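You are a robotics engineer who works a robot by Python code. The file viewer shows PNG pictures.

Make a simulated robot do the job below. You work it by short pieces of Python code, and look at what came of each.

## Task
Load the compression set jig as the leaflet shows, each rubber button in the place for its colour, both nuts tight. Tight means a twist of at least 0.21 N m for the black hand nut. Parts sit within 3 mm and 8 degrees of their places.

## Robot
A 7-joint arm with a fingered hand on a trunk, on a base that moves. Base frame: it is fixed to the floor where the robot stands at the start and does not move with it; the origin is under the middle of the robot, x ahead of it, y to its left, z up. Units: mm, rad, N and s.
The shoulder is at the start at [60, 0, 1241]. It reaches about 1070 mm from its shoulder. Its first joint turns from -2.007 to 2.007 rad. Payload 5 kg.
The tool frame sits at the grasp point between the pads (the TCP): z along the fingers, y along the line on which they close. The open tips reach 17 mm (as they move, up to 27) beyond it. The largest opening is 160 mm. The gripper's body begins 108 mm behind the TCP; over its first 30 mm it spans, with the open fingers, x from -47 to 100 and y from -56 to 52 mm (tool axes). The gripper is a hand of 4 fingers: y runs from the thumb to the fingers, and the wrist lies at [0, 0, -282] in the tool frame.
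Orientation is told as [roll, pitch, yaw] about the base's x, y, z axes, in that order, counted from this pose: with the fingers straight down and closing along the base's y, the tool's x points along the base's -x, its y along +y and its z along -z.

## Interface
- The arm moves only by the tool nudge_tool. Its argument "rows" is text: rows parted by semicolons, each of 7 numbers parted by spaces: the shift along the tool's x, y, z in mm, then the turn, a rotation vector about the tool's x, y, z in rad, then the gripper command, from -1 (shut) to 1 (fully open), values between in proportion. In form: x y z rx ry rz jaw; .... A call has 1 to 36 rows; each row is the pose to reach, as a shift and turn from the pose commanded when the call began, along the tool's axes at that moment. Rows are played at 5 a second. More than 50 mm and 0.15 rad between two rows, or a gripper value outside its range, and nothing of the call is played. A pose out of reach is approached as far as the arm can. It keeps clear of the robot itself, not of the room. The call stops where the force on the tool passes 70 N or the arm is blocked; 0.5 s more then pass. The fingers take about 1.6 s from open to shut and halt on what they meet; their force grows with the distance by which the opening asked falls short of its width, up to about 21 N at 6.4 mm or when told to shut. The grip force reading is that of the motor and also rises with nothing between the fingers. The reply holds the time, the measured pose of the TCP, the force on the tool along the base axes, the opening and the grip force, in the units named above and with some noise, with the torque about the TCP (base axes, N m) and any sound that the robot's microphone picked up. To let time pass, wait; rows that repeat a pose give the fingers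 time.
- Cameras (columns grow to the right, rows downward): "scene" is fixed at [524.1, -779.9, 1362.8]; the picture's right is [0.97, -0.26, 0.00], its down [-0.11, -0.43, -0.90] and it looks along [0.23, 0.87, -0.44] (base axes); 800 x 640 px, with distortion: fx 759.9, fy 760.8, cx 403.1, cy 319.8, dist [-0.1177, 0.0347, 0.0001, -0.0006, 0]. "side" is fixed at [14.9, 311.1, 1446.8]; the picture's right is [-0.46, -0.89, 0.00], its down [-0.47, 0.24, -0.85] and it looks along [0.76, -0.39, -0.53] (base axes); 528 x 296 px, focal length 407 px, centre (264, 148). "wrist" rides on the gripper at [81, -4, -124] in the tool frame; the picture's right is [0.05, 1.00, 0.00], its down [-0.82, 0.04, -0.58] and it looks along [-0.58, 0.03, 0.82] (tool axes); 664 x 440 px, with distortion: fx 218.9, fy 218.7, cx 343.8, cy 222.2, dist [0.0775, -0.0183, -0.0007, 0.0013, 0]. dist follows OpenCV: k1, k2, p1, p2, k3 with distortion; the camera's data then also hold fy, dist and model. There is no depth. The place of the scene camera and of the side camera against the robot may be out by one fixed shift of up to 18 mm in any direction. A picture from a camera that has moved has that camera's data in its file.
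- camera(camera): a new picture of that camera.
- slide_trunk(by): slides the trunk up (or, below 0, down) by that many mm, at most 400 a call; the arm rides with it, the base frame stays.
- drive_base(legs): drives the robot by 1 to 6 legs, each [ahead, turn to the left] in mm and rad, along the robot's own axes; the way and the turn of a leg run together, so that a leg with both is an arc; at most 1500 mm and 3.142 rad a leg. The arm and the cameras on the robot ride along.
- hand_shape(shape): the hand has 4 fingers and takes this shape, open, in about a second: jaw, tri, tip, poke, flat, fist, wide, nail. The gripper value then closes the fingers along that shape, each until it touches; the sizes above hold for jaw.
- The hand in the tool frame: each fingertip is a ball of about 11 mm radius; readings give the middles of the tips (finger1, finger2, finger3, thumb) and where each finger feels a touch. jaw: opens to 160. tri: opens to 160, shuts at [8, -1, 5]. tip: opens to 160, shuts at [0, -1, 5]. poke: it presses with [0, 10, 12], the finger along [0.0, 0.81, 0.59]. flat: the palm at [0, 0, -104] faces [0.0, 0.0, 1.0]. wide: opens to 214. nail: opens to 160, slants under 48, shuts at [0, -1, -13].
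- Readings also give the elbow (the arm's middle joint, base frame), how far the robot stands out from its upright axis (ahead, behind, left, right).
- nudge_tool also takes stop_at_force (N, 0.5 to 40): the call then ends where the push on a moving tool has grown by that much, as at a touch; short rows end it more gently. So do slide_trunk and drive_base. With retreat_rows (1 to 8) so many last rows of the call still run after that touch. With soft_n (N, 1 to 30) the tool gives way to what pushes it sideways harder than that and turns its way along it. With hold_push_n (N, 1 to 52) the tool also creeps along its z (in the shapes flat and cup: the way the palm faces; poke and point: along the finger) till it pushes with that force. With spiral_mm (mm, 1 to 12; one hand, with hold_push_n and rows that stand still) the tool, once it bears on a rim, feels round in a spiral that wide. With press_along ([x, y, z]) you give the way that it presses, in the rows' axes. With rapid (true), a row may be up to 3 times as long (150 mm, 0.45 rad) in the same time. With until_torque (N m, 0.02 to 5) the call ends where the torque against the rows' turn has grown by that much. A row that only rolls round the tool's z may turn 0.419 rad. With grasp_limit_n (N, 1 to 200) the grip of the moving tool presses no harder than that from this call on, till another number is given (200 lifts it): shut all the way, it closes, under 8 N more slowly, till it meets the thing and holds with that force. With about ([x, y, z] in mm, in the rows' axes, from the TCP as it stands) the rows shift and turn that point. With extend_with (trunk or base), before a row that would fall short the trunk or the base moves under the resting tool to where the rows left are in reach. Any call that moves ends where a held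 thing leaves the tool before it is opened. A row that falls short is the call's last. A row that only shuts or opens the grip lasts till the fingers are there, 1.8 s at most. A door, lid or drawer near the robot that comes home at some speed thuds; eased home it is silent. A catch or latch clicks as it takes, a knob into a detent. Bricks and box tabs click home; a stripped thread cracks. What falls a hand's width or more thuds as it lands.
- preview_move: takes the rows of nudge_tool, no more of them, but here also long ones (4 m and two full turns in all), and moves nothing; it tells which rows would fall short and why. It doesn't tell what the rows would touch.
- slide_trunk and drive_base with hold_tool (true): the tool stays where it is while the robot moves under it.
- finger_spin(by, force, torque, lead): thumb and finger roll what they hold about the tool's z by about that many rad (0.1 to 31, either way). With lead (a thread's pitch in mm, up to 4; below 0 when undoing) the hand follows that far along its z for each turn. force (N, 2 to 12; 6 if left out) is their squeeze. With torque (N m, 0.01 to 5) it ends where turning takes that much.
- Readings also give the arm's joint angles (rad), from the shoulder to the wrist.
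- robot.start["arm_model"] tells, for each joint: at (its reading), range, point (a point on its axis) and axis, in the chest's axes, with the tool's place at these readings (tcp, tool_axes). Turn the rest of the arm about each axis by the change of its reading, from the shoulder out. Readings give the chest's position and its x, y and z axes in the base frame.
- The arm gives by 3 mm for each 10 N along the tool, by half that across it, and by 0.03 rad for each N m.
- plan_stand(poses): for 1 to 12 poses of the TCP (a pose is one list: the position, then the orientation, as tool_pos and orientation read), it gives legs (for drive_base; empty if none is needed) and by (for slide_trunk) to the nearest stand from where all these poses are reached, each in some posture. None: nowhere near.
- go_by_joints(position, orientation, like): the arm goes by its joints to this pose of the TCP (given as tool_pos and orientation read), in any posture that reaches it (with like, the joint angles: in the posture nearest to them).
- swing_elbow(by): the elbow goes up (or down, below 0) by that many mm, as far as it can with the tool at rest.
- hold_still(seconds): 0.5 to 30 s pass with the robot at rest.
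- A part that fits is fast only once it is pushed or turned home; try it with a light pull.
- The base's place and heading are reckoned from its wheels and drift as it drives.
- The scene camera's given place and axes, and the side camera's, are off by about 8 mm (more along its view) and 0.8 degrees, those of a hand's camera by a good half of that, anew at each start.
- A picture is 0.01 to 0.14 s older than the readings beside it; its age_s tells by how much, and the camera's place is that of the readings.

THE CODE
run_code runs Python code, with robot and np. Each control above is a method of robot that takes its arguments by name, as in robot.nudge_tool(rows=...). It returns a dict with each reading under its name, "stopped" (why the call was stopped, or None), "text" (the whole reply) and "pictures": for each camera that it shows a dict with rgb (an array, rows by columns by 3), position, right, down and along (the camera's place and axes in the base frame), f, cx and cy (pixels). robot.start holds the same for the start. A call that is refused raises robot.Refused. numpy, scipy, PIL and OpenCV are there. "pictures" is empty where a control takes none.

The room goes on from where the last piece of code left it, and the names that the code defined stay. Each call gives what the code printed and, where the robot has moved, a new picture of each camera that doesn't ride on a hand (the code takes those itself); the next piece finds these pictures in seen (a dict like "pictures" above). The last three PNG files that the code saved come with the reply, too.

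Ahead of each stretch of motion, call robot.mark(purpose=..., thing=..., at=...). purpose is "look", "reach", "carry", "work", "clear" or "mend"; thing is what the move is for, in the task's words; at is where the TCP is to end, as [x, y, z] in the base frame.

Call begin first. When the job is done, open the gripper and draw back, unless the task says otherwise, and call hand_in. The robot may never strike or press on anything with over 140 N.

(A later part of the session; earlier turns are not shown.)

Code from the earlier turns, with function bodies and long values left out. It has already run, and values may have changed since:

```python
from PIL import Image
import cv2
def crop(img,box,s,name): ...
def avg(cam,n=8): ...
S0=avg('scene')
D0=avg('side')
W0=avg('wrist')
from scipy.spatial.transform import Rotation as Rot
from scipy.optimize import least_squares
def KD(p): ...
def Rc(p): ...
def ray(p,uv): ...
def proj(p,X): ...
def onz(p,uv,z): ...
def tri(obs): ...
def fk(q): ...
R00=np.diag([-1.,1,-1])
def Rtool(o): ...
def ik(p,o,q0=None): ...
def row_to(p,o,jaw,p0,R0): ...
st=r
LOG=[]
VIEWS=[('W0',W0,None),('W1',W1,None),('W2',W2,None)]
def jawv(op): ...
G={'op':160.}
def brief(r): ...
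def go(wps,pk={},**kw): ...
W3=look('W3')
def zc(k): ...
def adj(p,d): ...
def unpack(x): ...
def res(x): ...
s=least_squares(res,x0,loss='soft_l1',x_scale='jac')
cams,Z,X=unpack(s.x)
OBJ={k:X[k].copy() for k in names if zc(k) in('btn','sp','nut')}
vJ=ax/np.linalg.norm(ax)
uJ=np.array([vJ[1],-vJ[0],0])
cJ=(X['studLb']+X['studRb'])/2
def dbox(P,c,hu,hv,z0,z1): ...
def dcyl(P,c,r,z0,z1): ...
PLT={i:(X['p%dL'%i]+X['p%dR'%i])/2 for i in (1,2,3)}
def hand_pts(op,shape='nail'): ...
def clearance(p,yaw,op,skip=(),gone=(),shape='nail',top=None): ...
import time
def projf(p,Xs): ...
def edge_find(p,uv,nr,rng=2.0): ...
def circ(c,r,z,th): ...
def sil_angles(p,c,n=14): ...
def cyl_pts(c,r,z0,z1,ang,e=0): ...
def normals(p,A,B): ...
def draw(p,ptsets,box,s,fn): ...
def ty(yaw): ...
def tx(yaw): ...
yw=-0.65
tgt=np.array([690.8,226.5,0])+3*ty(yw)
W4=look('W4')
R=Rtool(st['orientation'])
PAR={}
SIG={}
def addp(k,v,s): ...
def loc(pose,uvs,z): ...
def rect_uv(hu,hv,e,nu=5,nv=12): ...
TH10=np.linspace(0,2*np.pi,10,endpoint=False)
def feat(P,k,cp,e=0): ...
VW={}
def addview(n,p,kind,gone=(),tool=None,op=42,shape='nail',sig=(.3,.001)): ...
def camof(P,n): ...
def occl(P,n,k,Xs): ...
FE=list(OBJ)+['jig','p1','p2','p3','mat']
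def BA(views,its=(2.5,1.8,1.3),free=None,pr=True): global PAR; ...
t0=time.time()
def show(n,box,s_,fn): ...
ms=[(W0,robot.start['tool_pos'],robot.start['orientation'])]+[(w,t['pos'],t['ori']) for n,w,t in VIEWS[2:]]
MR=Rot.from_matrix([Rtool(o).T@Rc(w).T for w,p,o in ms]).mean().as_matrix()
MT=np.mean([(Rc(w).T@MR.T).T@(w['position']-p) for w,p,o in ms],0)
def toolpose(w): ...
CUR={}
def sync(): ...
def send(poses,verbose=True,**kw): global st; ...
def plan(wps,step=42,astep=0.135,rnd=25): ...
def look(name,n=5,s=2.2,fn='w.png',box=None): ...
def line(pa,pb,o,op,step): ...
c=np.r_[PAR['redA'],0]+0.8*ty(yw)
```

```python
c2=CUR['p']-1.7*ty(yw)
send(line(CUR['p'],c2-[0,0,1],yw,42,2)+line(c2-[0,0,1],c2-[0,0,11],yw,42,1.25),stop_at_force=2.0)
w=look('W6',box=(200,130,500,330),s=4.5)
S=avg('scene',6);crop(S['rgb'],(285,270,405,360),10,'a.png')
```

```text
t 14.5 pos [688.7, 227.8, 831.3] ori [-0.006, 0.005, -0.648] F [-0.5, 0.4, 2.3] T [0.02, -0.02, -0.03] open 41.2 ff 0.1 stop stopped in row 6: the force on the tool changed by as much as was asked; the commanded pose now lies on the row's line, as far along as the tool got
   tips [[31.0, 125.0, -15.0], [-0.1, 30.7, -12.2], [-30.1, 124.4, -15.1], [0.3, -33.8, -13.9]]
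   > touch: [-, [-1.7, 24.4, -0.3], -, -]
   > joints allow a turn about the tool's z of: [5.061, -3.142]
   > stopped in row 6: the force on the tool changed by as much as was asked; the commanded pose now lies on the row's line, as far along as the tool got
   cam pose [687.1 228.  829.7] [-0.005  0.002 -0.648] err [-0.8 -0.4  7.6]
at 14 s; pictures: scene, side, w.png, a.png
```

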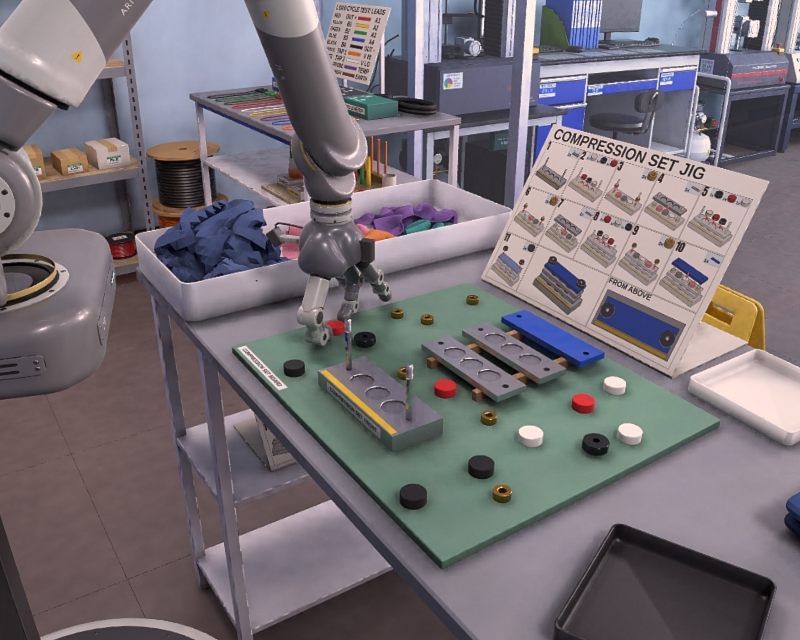

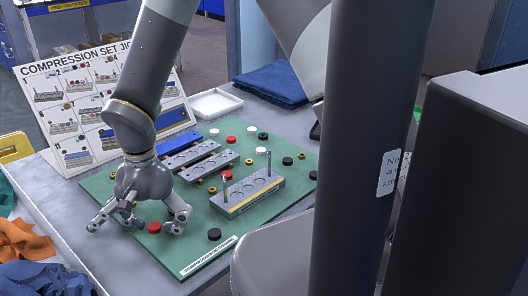

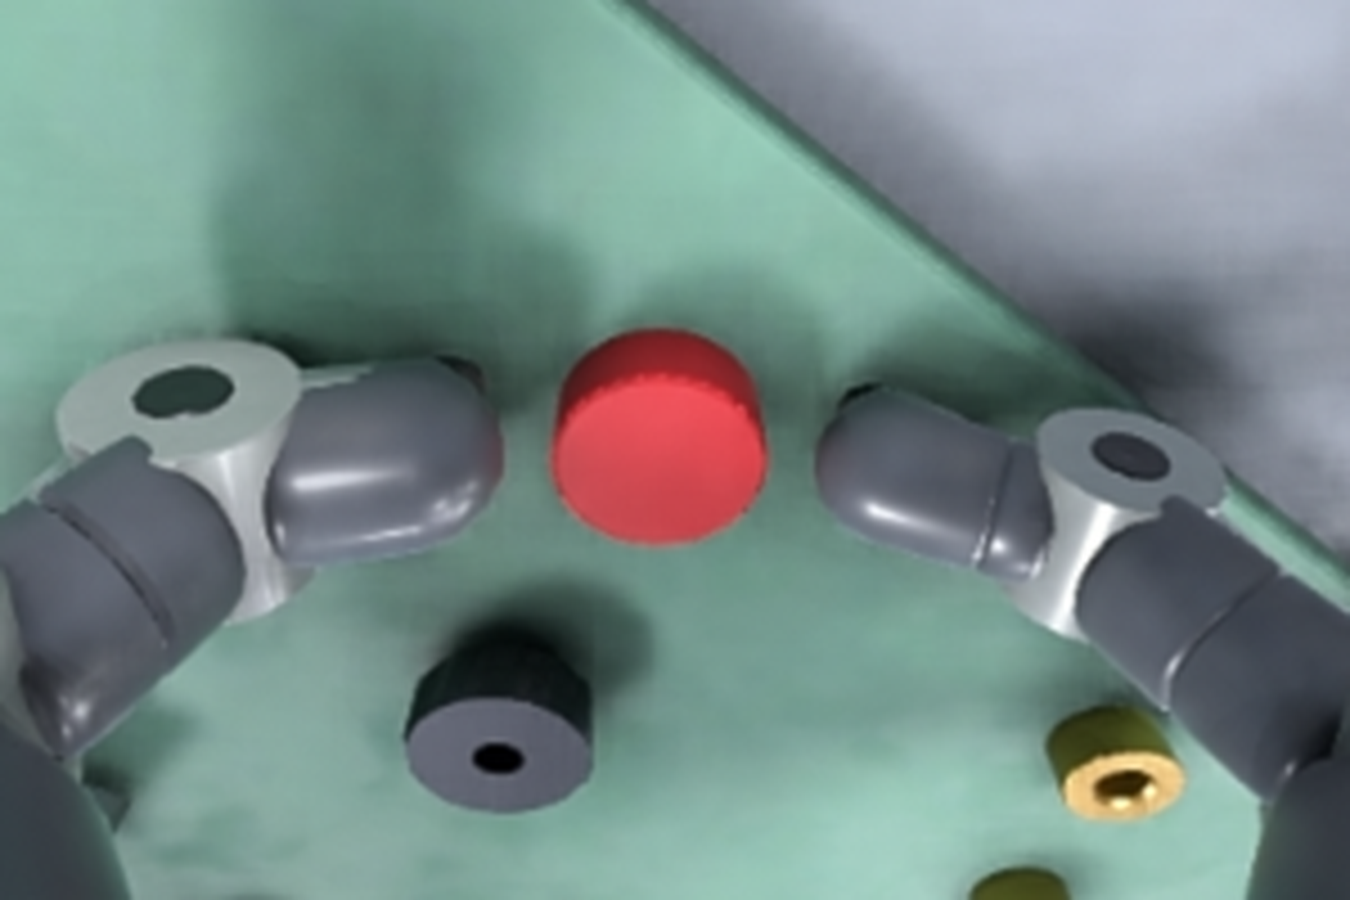

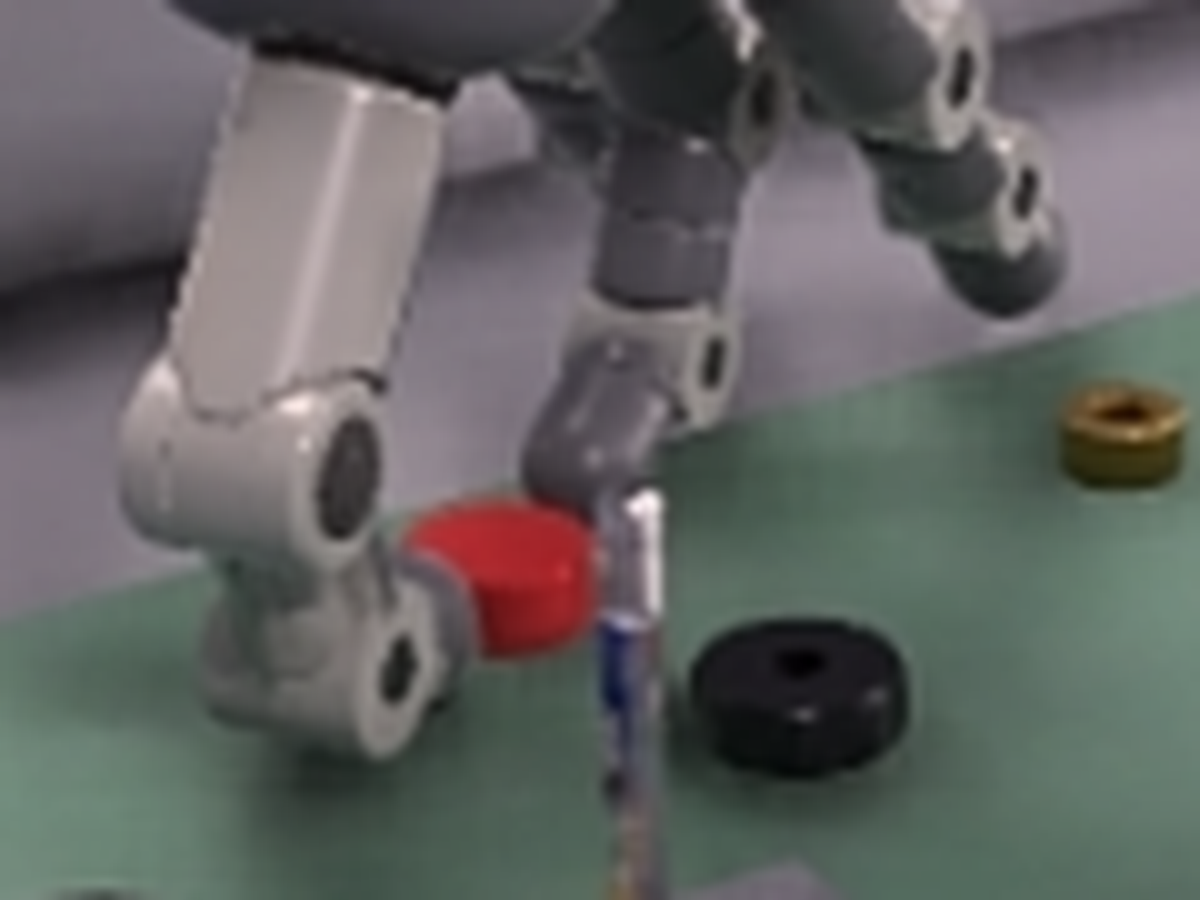

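```python
def raw(rows,verbose=True,**kw):
    global st
    r=robot.nudge_tool(rows=rows,**kw);st=r;G['op']=80*(float(rows.split(';')[-1].split()[-1])+1);CUR['yt']=CUR['o'][2];sync();LOG.append((r,CUR['p'].copy(),CUR['R'].copy(),None))
    if verbose: brief(r);print('   cam pose',CUR['p'].round(1),CUR['o'].round(4))
    return r
raw('0 0 0 0 0 0 -1',grasp_limit_n=5,hold_push_n=3)
w=look('W7',box=(200,130,500,330),s=4.5,fn='a.png')
robot.mark(purpose='carry',thing='red rubber button',at=[688,36,856])
if st['opening']>20:
    send(line(CUR['p'],CUR['p']+[0,0,32],yw,0,8))
    w=look('W8',box=(200,130,500,330),s=4.5)
```

```text
t 16.6 pos [689.5, 228.1, 831.2] ori [0.005, 0.0, -0.644] F [0.7, 1.6, 2.9] T [0.27, -0.34, 0.15] open 25.5 ff 4.7 stop None
   tips [[30.2, 103.7, 0.9], [0.5, 22.0, -11.8], [-29.5, 118.2, -8.8], [0.2, -25.6, -14.0]]
   > touch: [-, [-0.4, 13.4, -12.1], [-31.7, 117.6, -1.5], [-1.1, -16.3, -13.1]]
   > joints allow a turn about the tool's z of: [4.887, -3.142]
   cam pose [689.1 229.6 829.4] [ 0.005 -0.001 -0.645]
t 17.8 pos [688.0, 226.2, 861.3] ori [-0.006, 0.006, -0.652] F [-0.1, 0.0, 0.5] T [0.02, 0.02, -0.03] open 25.5 ff 5.1 stop None
   tips [[30.8, 101.2, 2.7], [0.5, 22.0, -11.8], [-30.6, 100.6, 1.5], [0.2, -25.6, -14.0]]
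   > touch: [-, [-1.2, 13.0, -11.8], -, [-0.5, -15.9, -13.5]]
   > joints allow a turn about the tool's z of: [5.236, -3.142]
   cam pose [688.7 227.3 859.2] [-0.004  0.005 -0.651] err [-0.5 -2.3 -2.2]
at 18 s; pictures: scene, side, a.png, w.png
```

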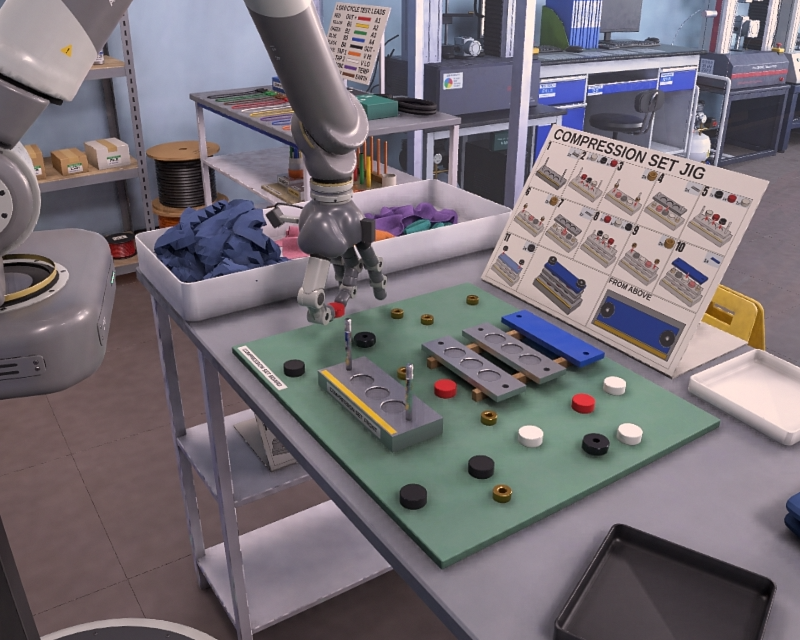

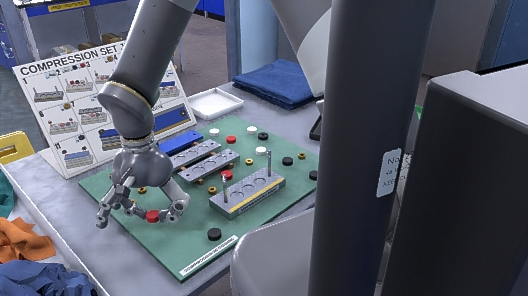

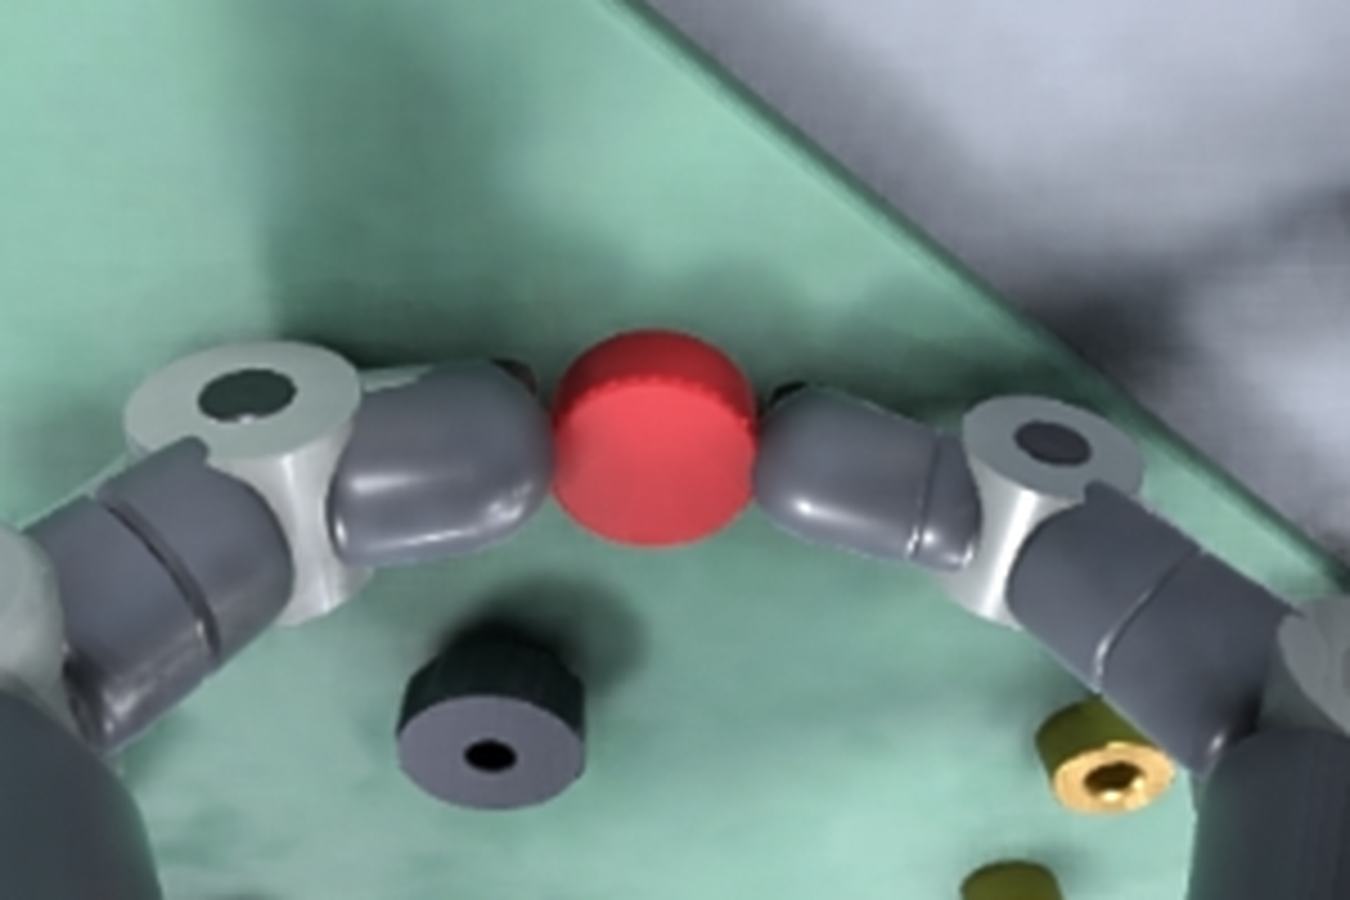

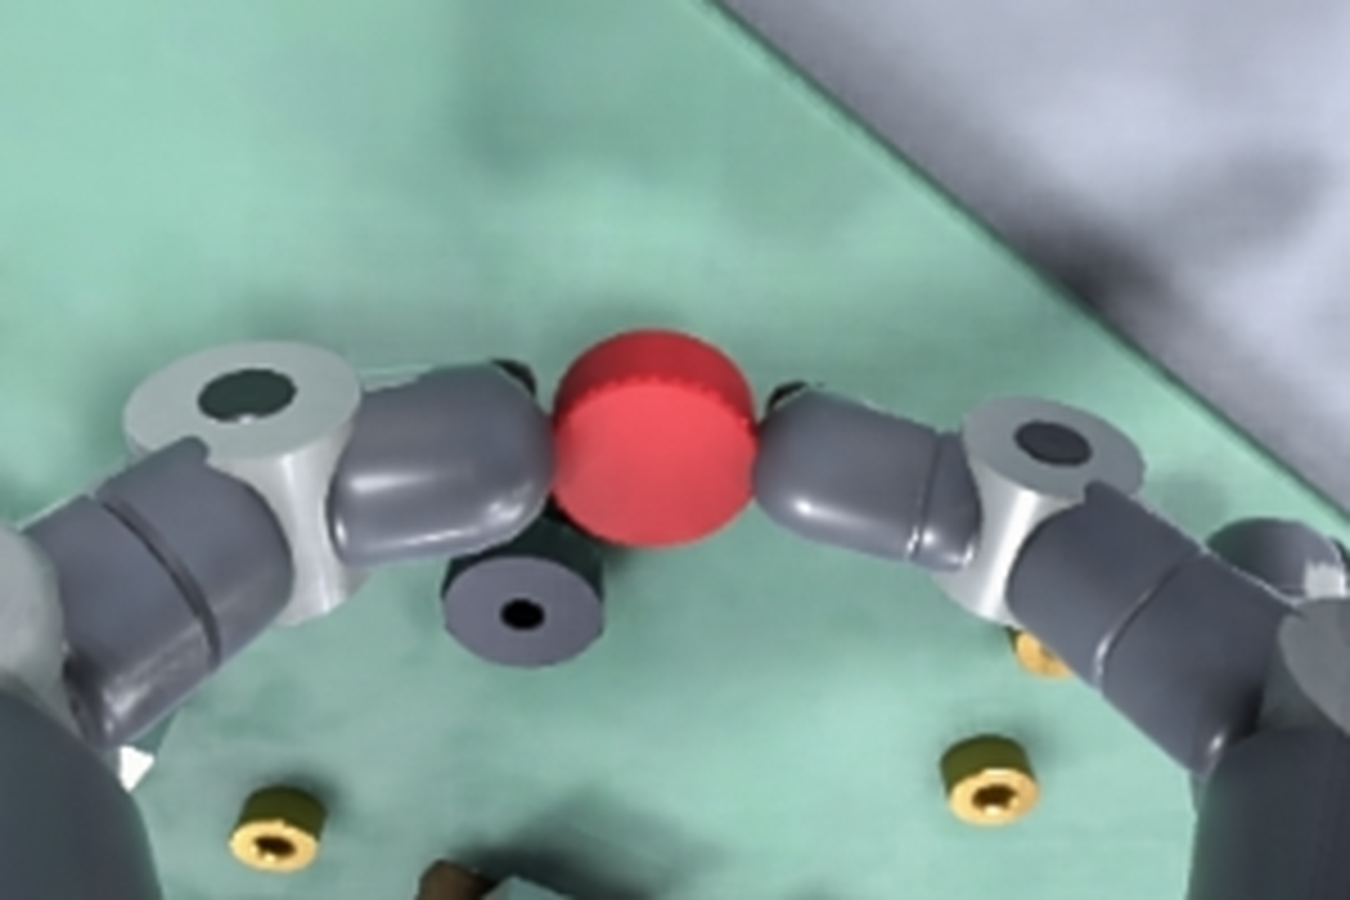

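```python
VD={n:(w,t) for n,w,t in VIEWS}
dz=830.0-PAR['zm'][0];ZM=830.
PAR['zm']=np.array([830.]);SIG['zm']=(np.array([830.]),np.array([0.05]))
PAR['S'][:3]+=Rc(S0)@[0,0,dz];PAR['D'][:3]+=Rc(D0)@[0,0,dz];PAR['W'][:3]+=Rc(W3)@[0,0,dz]
SIG['W']=(np.zeros(6),np.array([10]*3+[.01]*3))
for k in OBJ: OBJ[k]=np.r_[PAR[k],830+PAR[zc(k)][1]]
for n in ('W5','W6'): addview(n,VD[n][0],'W',tool=VD[n][1])
addview('W8',VD['W8'][0],'W',tool=VD['W8'][1],op=26,gone=['redA','nutA'])
BA(['S0','D0','W2','W3','W4','W6','W8'],its=(2.5,1.5))
```

```text
S0 571 mad 0.11
D0 561 mad 0.16
W2 293 mad 0.12
W3 289 mad 0.12
W4 335 mad 0.11
W6 264 mad 0.11
W8 276 mad 0.11
S [-6.413 11.642 -5.75   0.002  0.006 -0.004] +- [1.027 0.64  1.108 0.001 0.001 0.001]
D [ 4.802 12.681 -4.415 -0.001 -0.005 -0.004] +- [1.444 1.084 1.23  0.001 0.001 0.001]
W [-2.167 -5.753  9.066 -0.003  0.002 -0.005] +- [0.566 0.431 0.426 0.001 0.001 0.001]
zm [830.001] +- [0.05]
hj [25.08] +- [0.169]
hp [22.729] +- [0.079]
btn [14.092 12.183] +- [0.039 0.079]
sp [9.725 9.61 ] +- [0.054 0.112]
nut [15.077 14.717  3.994] +- [0.134 0.183 0.232]
jig [698.965   1.168   0.323] +- [0.519 0.464 0.002]
jdim [36.043 90.225] +- [0.083 0.14 ]
pdim [24.229 83.195] +- [0.049 0.101]
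hole [70.049  4.152] +- [0.09  0.044]
p1 [839.648  45.138   0.323] +- [0.525 0.436 0.001]
p2 [909.218  71.391   0.324] +- [0.544 0.447 0.002]
p3 [981.352  98.196   0.324] +- [0.581 0.48  0.002]
mat [822.355  42.183   0.321 219.061 260.094] +- [0.614 0.472 0.001 0.397 0.276]
redA [686.899 228.157] +- [0.598 0.507]
blackA [610.566 121.295] +- [0.568 0.494]
nutA [721.357 173.646] +- [0.587 0.49 ]
sp1 [791.576 255.102] +- [0.634 0.522]
sp2 [831.065 222.85 ] +- [0.609 0.493]
sp3 [924.286 274.044] +- [0.699 0.627]
sp4 [753.828  72.295] +- [0.537 0.45 ]
redB [794.317  18.042] +- [0.53  0.444]
sp5 [825.628 -59.248] +- [0.529 0.457]
whiteA [ 859.023 -110.611] +- [0.568 0.482]
redC [953.721 -61.448] +- [0.561 0.463]
whiteB [1015.423  -33.008] +- [0.611 0.489]
whiteC [ 977.026 -138.455] +- [0.619 0.497]
nutB [ 924.126 -150.249] +- [0.592 0.489]
blackB [ 781.391 -151.454] +- [0.536 0.468]
blackC [ 694.226 -181.17 ] +- [0.535 0.488]
sp6 [ 787.336 -199.619] +- [0.547 0.482]
vW2 [-0.132 -0.099  0.117  0.001  0.     0.   ] +- [0.294 0.285 0.27  0.001 0.001 0.001]
vW3 [-0.059 -0.172  0.326  0.    -0.    -0.   ] +- [0.294 0.278 0.237 0.001 0.001 0.001]
vW4 [ 0.095 -0.248 -0.212  0.     0.001 -0.001] +- [0.195 0.188 0.182 0.001 0.001 0.001]
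vW6 [ 0.302  0.212  0.252  0.001  0.    -0.   ] +- [0.192 0.187 0.176 0.001 0.001 0.001]
vW8 [-0.208  0.301 -0.475 -0.002 -0.001  0.001] +- [0.199 0.189 0.178 0.001 0.001 0.001]
at 18 s; pictures: none, as the robot has not moved
```

```python
def J(u,v,z): return loc(PAR['jig'],[u,v],z)[0]
def upd():
    global cJ,uJ,vJ,ZJ,YJ
    ZJ=PAR['zm'][0]+PAR['hj'][0];cJ=J(0,0,ZJ);uJ=J(1,0,ZJ)-cJ;vJ=J(0,1,ZJ)-cJ;YJ=PAR['jig'][2]
upd()
def rectify(cp,c,e1,e2,h1,h2,s_,grid=10):
    a=np.arange(-h1,h1,1/s_);b=np.arange(-h2,h2,1/s_);A,B=np.meshgrid(a,b)
    uv=projf(cp,c+A.reshape(-1,1)*e1+B.reshape(-1,1)*e2).astype(np.float32)
    im=cv2.remap(cp['rgb'],uv[:,0].reshape(A.shape),uv[:,1].reshape(A.shape),cv2.INTER_CUBIC)
    if grid:
        for x in np.arange(-(h1//grid)*grid,h1,grid):
            for y in np.arange(-(h2//grid)*grid,h2,grid): cv2.circle(im,(int((x+h1)*s_),int((y+h2)*s_)),2 if (x==0 or y==0) else 1,(255,0,255),-1)
    return im
cS=camof(PAR,'S0');cD=camof(PAR,'D0')
ims=[rectify(camof(PAR,n),cJ,-vJ,-uJ,95,26,8) for n in('W3','W2','S0')]
Image.fromarray(np.vstack(ims)).save('a.png')
ims=[]
for sg in(1,-1):
    c=J(0,70*sg,ZJ+40)
    for cp in(cS,cD):
        d=c-cp['position'];e1=np.array([d[1],-d[0],0]);e1/=np.linalg.norm(e1)
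        ims.append(rectify(cp,c,e1,np.array([0,0,-1.]),15,48,11))
Image.fromarray(np.hstack(ims)).save('b.png')
def wcam(w): return adj(w,PAR['W'])
def toolcam(w):
    cp=wcam(w);p,R=toolpose(w);q=dict(cp);q['position']=R.T@(cp['position']-p)
    for k in('right','down','along'): q[k]=R.T@cp[k]
    return q
def heldfit(w,r,h,c0,fixz=None,fn='c.png',hole=None,tilt=True):
    # cylinder in the tool frame: c = middle of its top face, z points down
    cp=toolcam(w);thT=np.r_[np.linspace(-1.0,1.0,14),np.pi+np.linspace(-1.1,1.1,16)];thB=np.linspace(-1.0,1.0,16);thH=np.linspace(0,6.28,12,endpoint=False)
    def pts(q,e=0):
        L=[circ([0,0],r,0,thT+e),circ([0,0],r,h,thB+e)]
        if hole: L.append(circ([0,0],hole,0,thH+e))
        return np.concatenate(L)@Rot.from_rotvec([q[3],q[4],0]).as_matrix().T+q[:3]
    q=np.r_[c0,0,0].astype(float)
    for rng in(4,2.5,1.5,1.2):
        uv,nr=normals(cp,pts(q),pts(q,0.01));off,ok=edge_find(w,uv,nr,rng);tg=uv+off[:,None]*nr
        so=least_squares(lambda q:np.r_[((projf(cp,pts(q))-tg)*nr).sum(1)[ok]/0.25,(q[2]-c0[2])/(fixz or 3),q[3:]/(0.08 if tilt else 0.001)],q,loss='soft_l1');q=so.x
    if fn: draw(cp,[pts(q)],(290,180,400,270),12,fn)
    return q,np.median(np.abs(so.fun))*0.25,ok.sum()
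print(heldfit(VD['W8'][0],14.1,12.2,[0,-1.5,-12.5]));print(heldfit(VD['W8'][0],14.1,12.2,[0,-1.5,-12.8],fixz=0.1))
```

```text
(array([  0.571,  -1.13 , -13.397,  -0.006,   0.02 ]), np.float64(0.05097096271725361), np.int64(46))
(array([  0.278,  -1.113, -12.911,  -0.007,   0.011]), np.float64(0.07850766205663662), np.int64(46))
at 18 s; pictures: a.png, b.png, c.png
```

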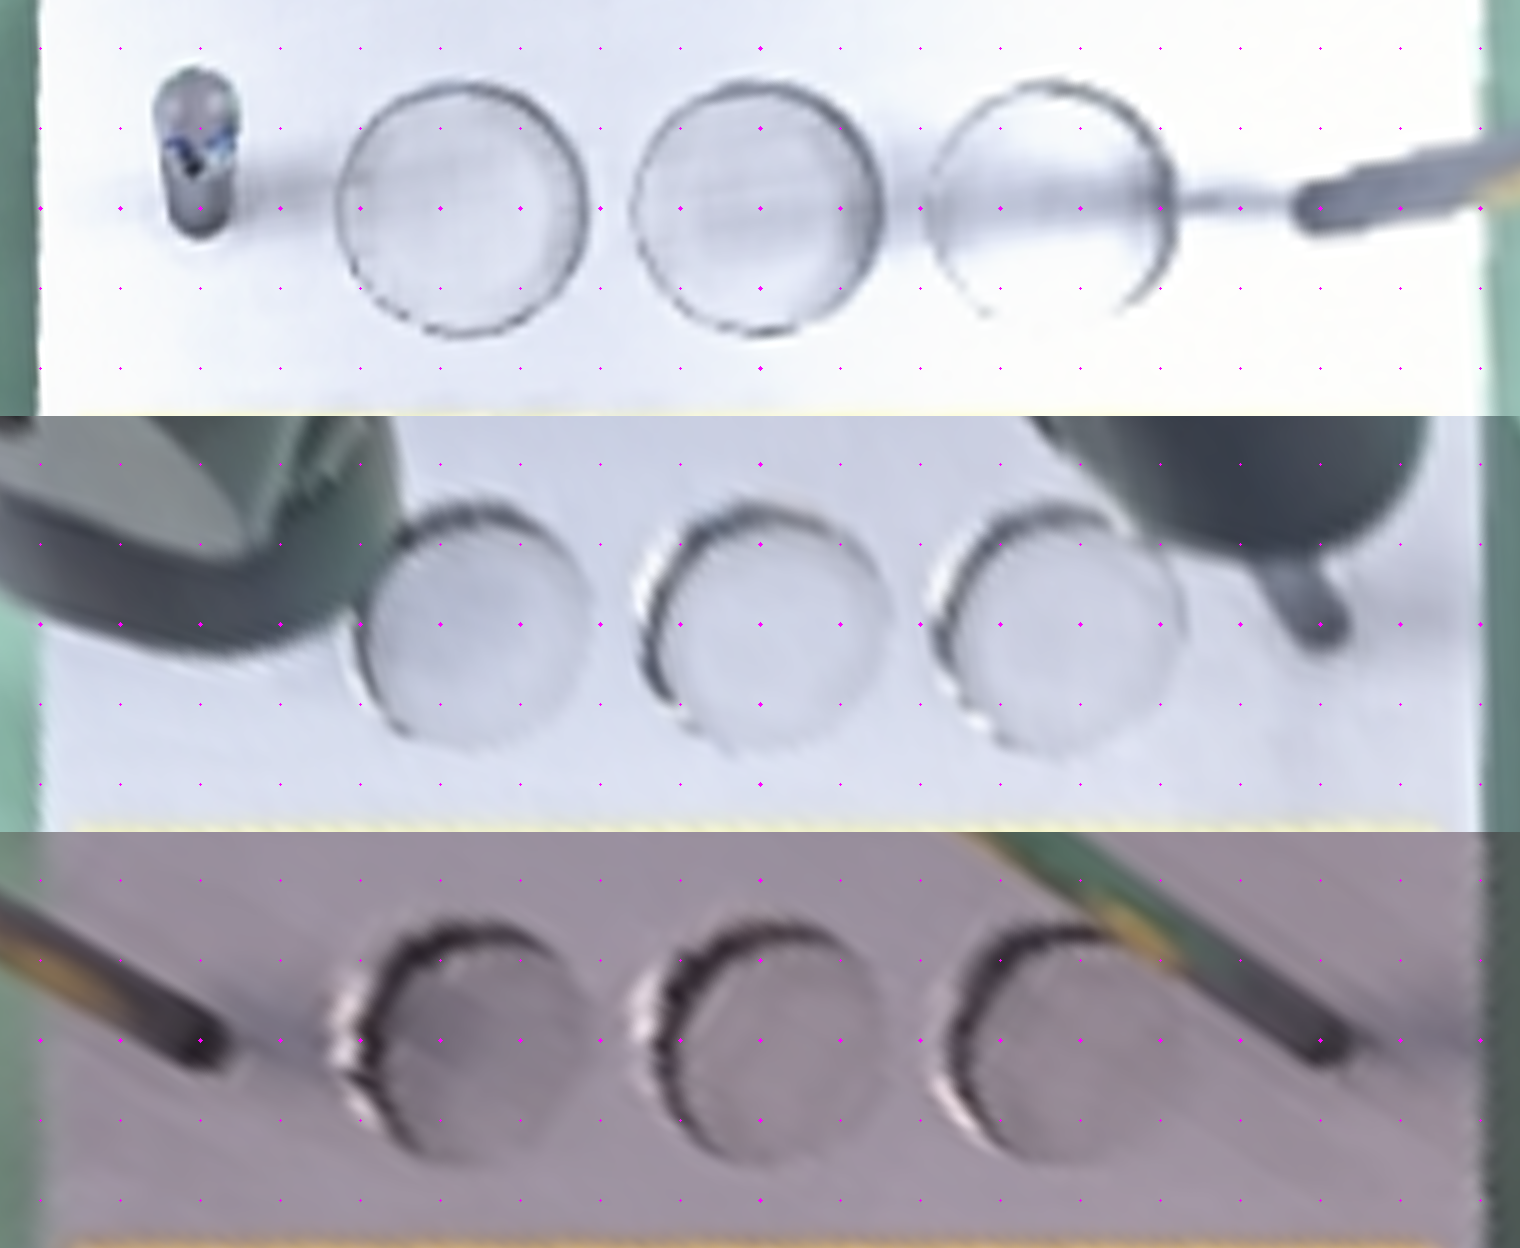

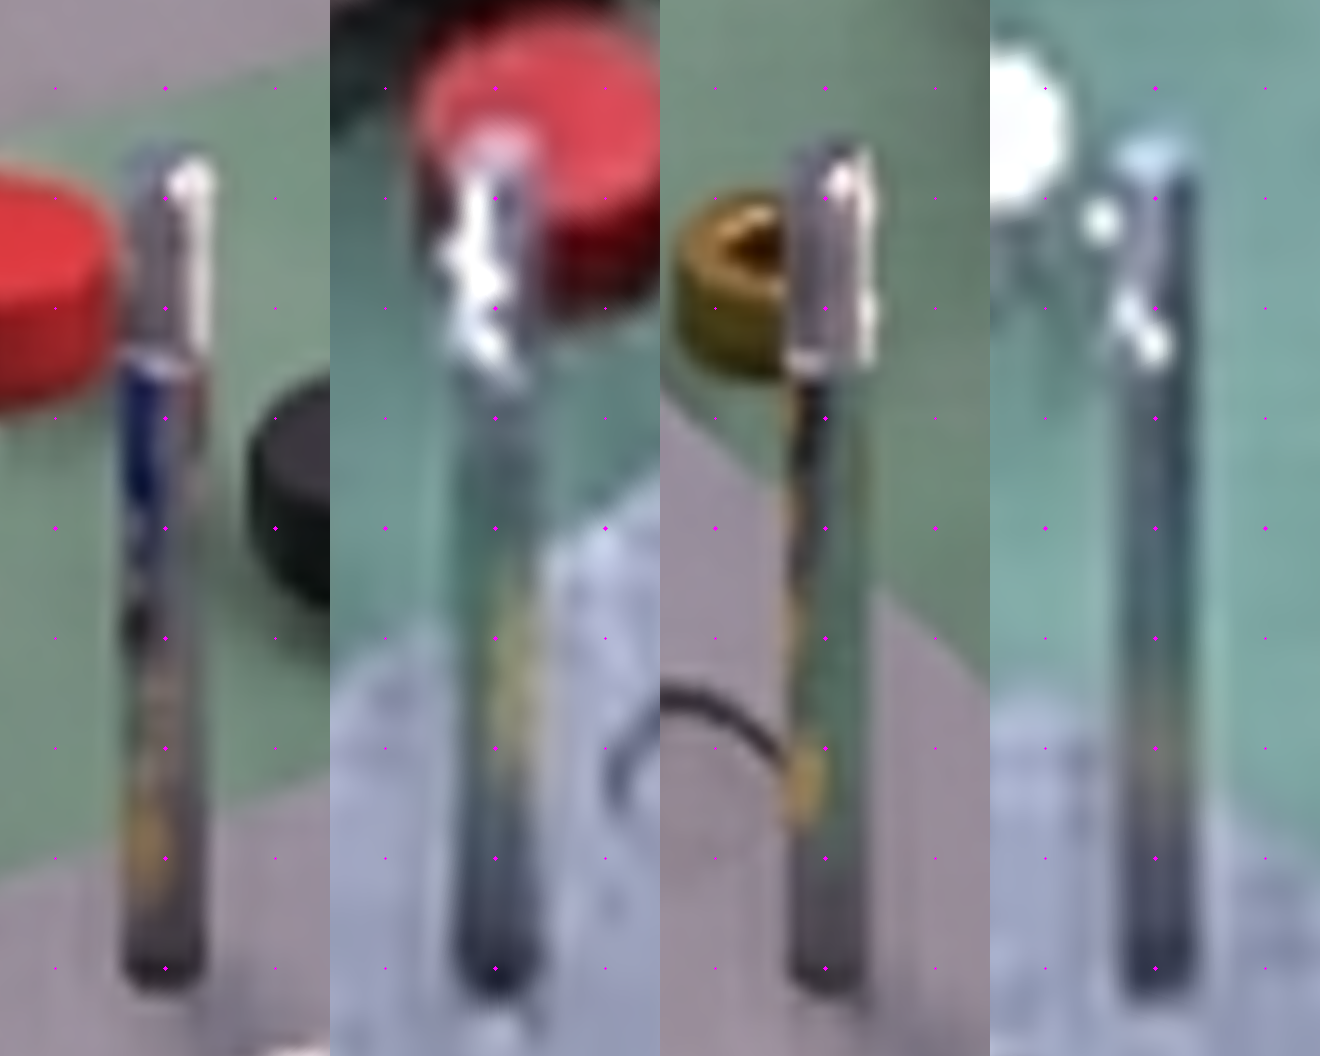

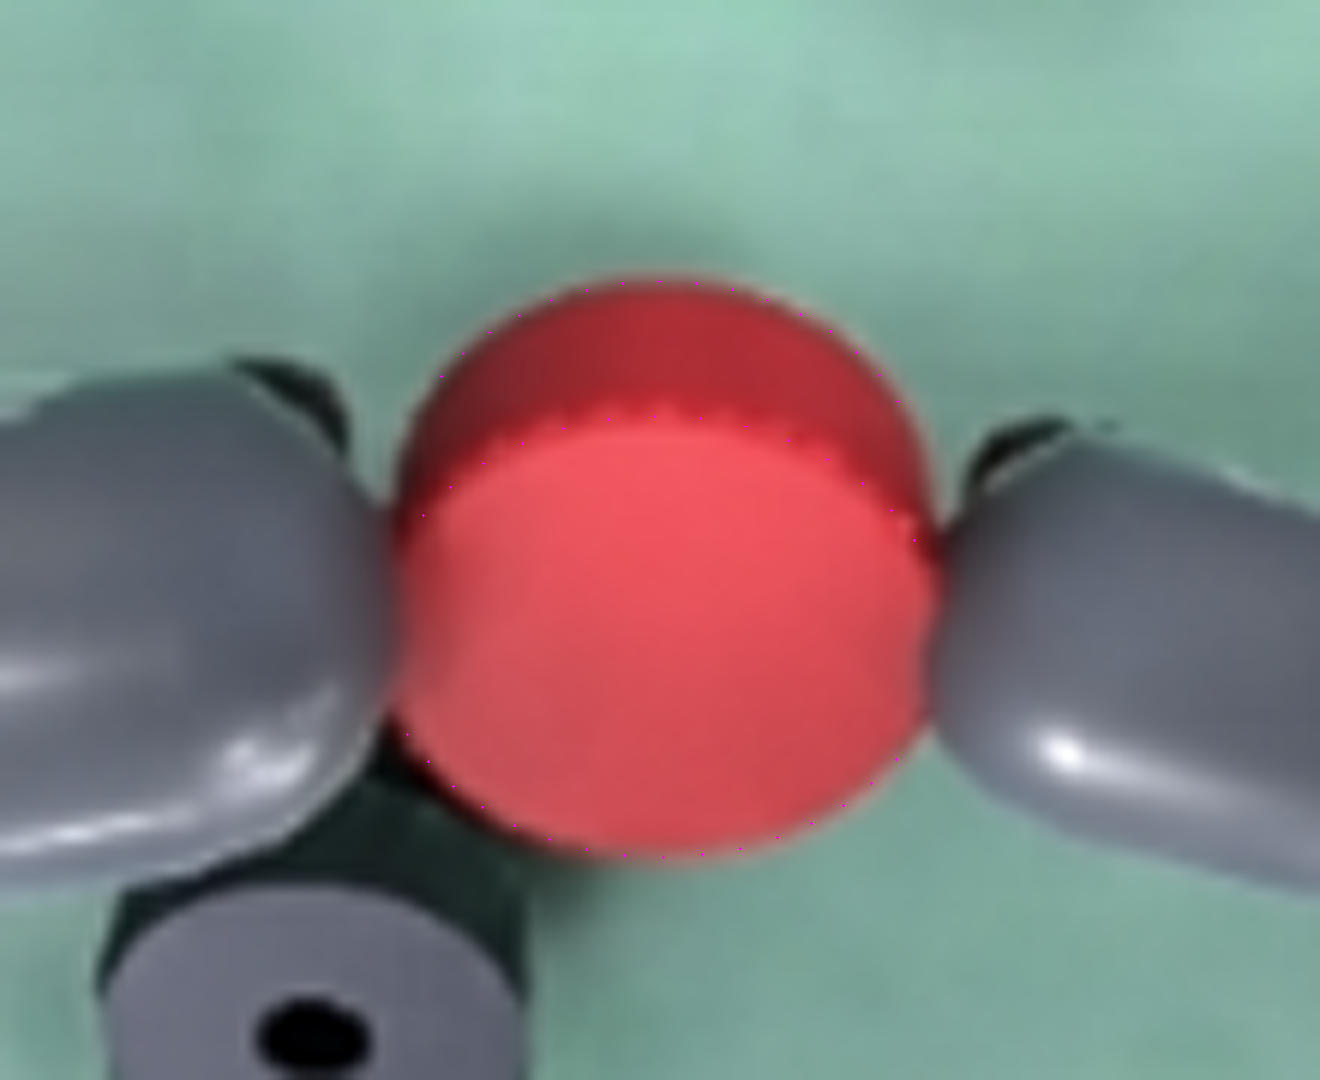

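```python
YP=YJ-np.pi/2
hq=np.array([0.4,-1.1,-0.8])   # middle of the held part's underside, tool frame
def tcp_for(pt,hq,o):
    o=[0,0,o] if np.isscalar(o) else o
    return np.array(pt)-Rtool(o)@hq
pk=J(0,37,ZJ);t=tcp_for(pk,hq,YP)
G['op']=19
go([([689,215,950],-0.8,19),([t[0],t[1],955],YP,19),(t+[0,0,20],YP,19)],pk=dict(rnd=35))
w=look('W9',box=(180,100,560,330),s=3.8)
print(CUR['p']+CUR['R']@hq-pk)
```

```text
t 20.1 pos [687.1, 36.9, 878.0] ori [-0.006, -0.002, -1.252] F [0.3, -0.1, 0.4] T [0.02, 0.03, -0.04] open 25.0 ff 5.5 stop None
   tips [[30.8, 101.2, 2.7], [0.5, 22.0, -11.8], [-30.4, 99.9, 1.9], [0.2, -25.6, -14.0]]
   > touch: [-, [-0.9, 12.8, -12.7], -, [-1.1, -16.1, -13.1]]
   > joints allow a turn about the tool's z of: [5.061, -3.316]
   cam pose [686.1  36.2 875.4] [-0.004 -0.004 -1.253] err [-2.3 -0.   1.1]
[-2.248 -0.009 21.074]
at 20 s; pictures: scene, side, w.png
```

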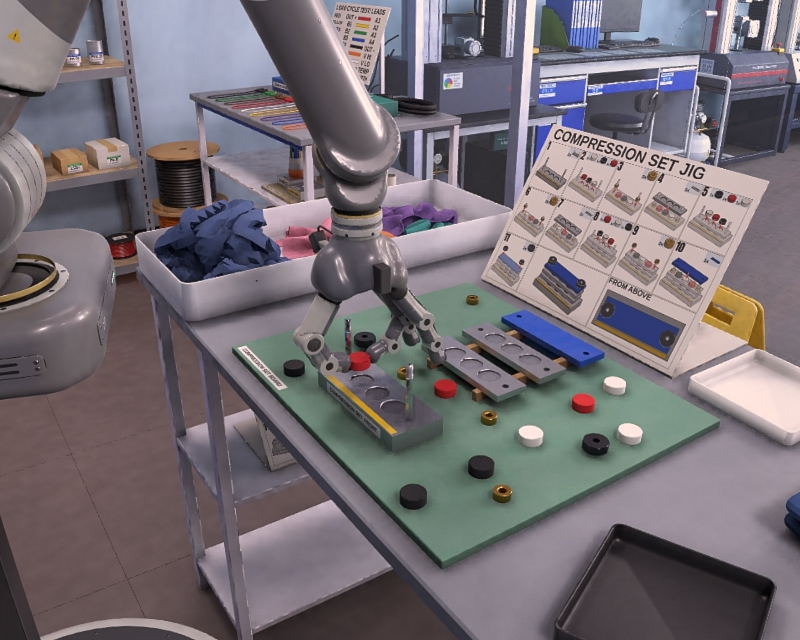

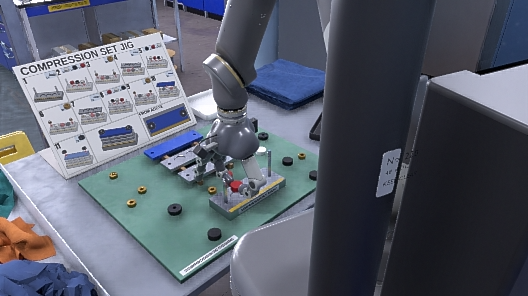

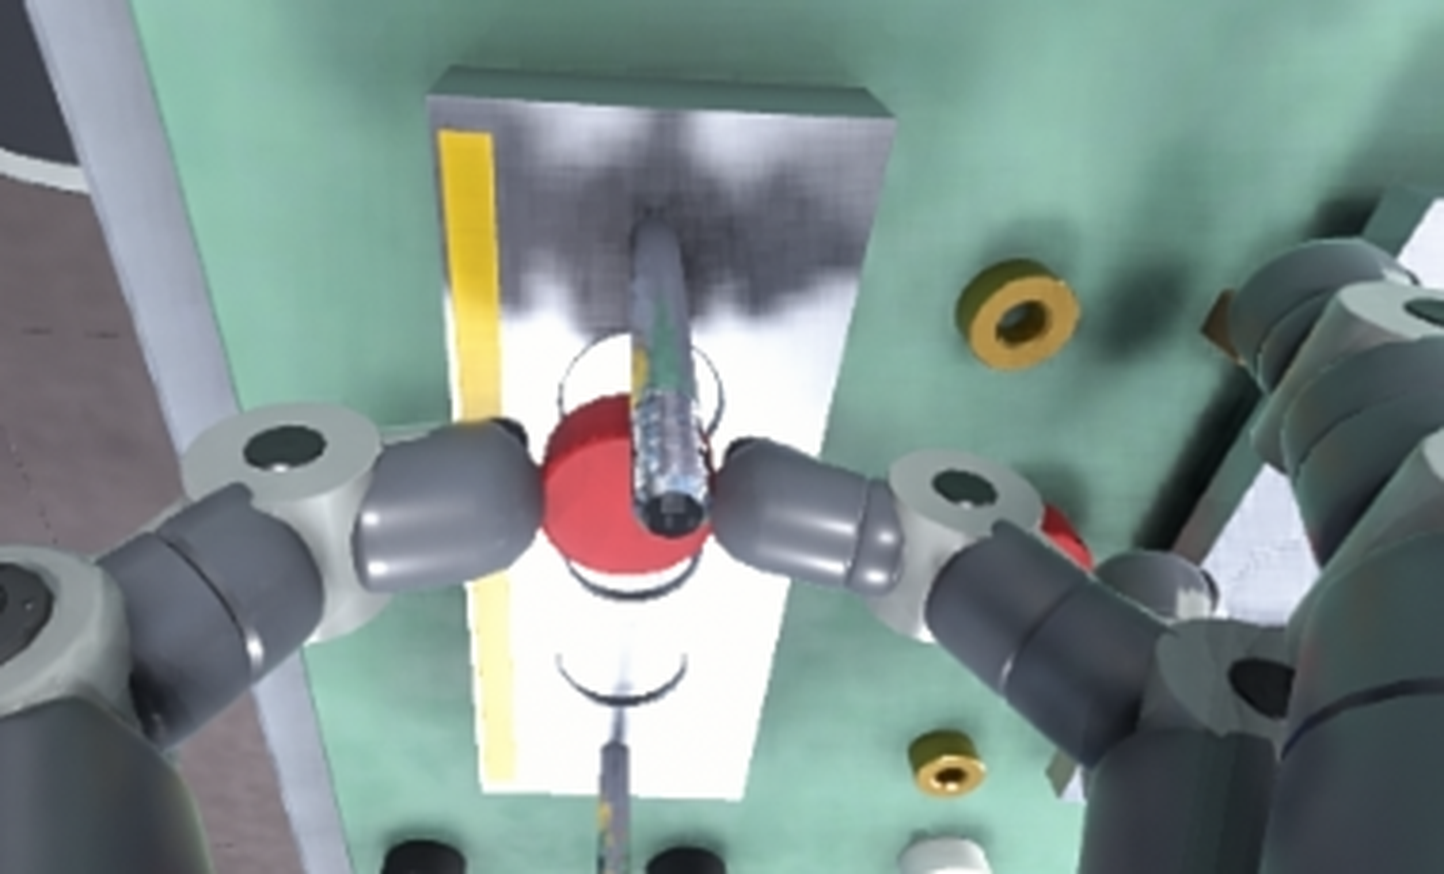

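```python
GONE={'redA'}
_hp=hand_pts
def hand_pts(op,shape='nail',grip=None):
    grip=(op<35) if grip is None else grip
    P,Rr=_hp(op,shape)
    if grip:
        for j,sx in((30,30),(45,-30)):
            pts=np.array([(sx,101,2),(sx,92,-23),(sx,78,-52),(sx,45,-105)],float)
            P[j:j+15]=[pts[i]*(1-t)+pts[i+1]*t for i in range(3) for t in np.linspace(0,1,5)]
    return P,Rr
def locate(name,op,top=None,shape='nail',pr=True):
    w,t=[(w,t) for n,w,t in VIEWS if n==name][-1]
    addview(name,w,'W',gone=GONE,tool=t,op=op,shape=shape,sig=(.6,.0015));VW[name]['top']=top
    BA([name],its=(2.0,1.3),free=['v'+name],pr=False)
    cp=camof(PAR,name);tc=toolcam(w);Rt=Rc(cp).T@Rc(tc);pt=cp['position']-Rt@tc['position']
    d=pt-toolpose(w)[0]
    if pr: print('seen tool pose minus reported',d.round(2))
    return d
d=locate('W9',25);show('W9',(180,100,560,330),3.8,'a.png')
t=tcp_for(pk,hq,YP)-d*[1,1,0]
send(line(CUR['p'],t+[0,0,7],YP,19,5)+line(t+[0,0,7],t+[0,0,-4],YP,19,1.6),stop_at_force=1.5)
print(CUR['p']+CUR['R']@hq-pk+d)
w=look('W10',box=(180,100,560,330),s=3.8)
```

```text
seen tool pose minus reported [-0.69  0.65  0.66]
t 22.7 pos [691.9, 35.9, 855.7] ori [0.005, -0.004, -1.246] F [-1.0, -0.5, -0.4] T [-0.01, -0.01, 0.05] open 25.0 ff 5.4 stop stopped in row 10: the force on the tool changed by as much as was asked; the commanded pose now lies on the row's line, as far along as the tool got
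   tips [[30.8, 101.2, 2.7], [0.5, 22.0, -11.8], [-30.4, 99.9, 1.9], [0.2, -25.6, -14.0]]
   > touch: [-, [-0.6, 14.1, -11.9], -, [-0.6, -17.5, -11.9]]
   > joints allow a turn about the tool's z of: [5.061, -3.491]
   > stopped in row 10: the force on the tool changed by as much as was asked; the commanded pose now lies on the row's line, as far along as the tool got
   cam pose [689.4  35.4 853.2] [ 0.004 -0.005 -1.246] err [ 0.3 -0.2  3. ]
[ 0.339 -0.22  -0.373]
at 23 s; pictures: scene, side, a.png, w.png
```

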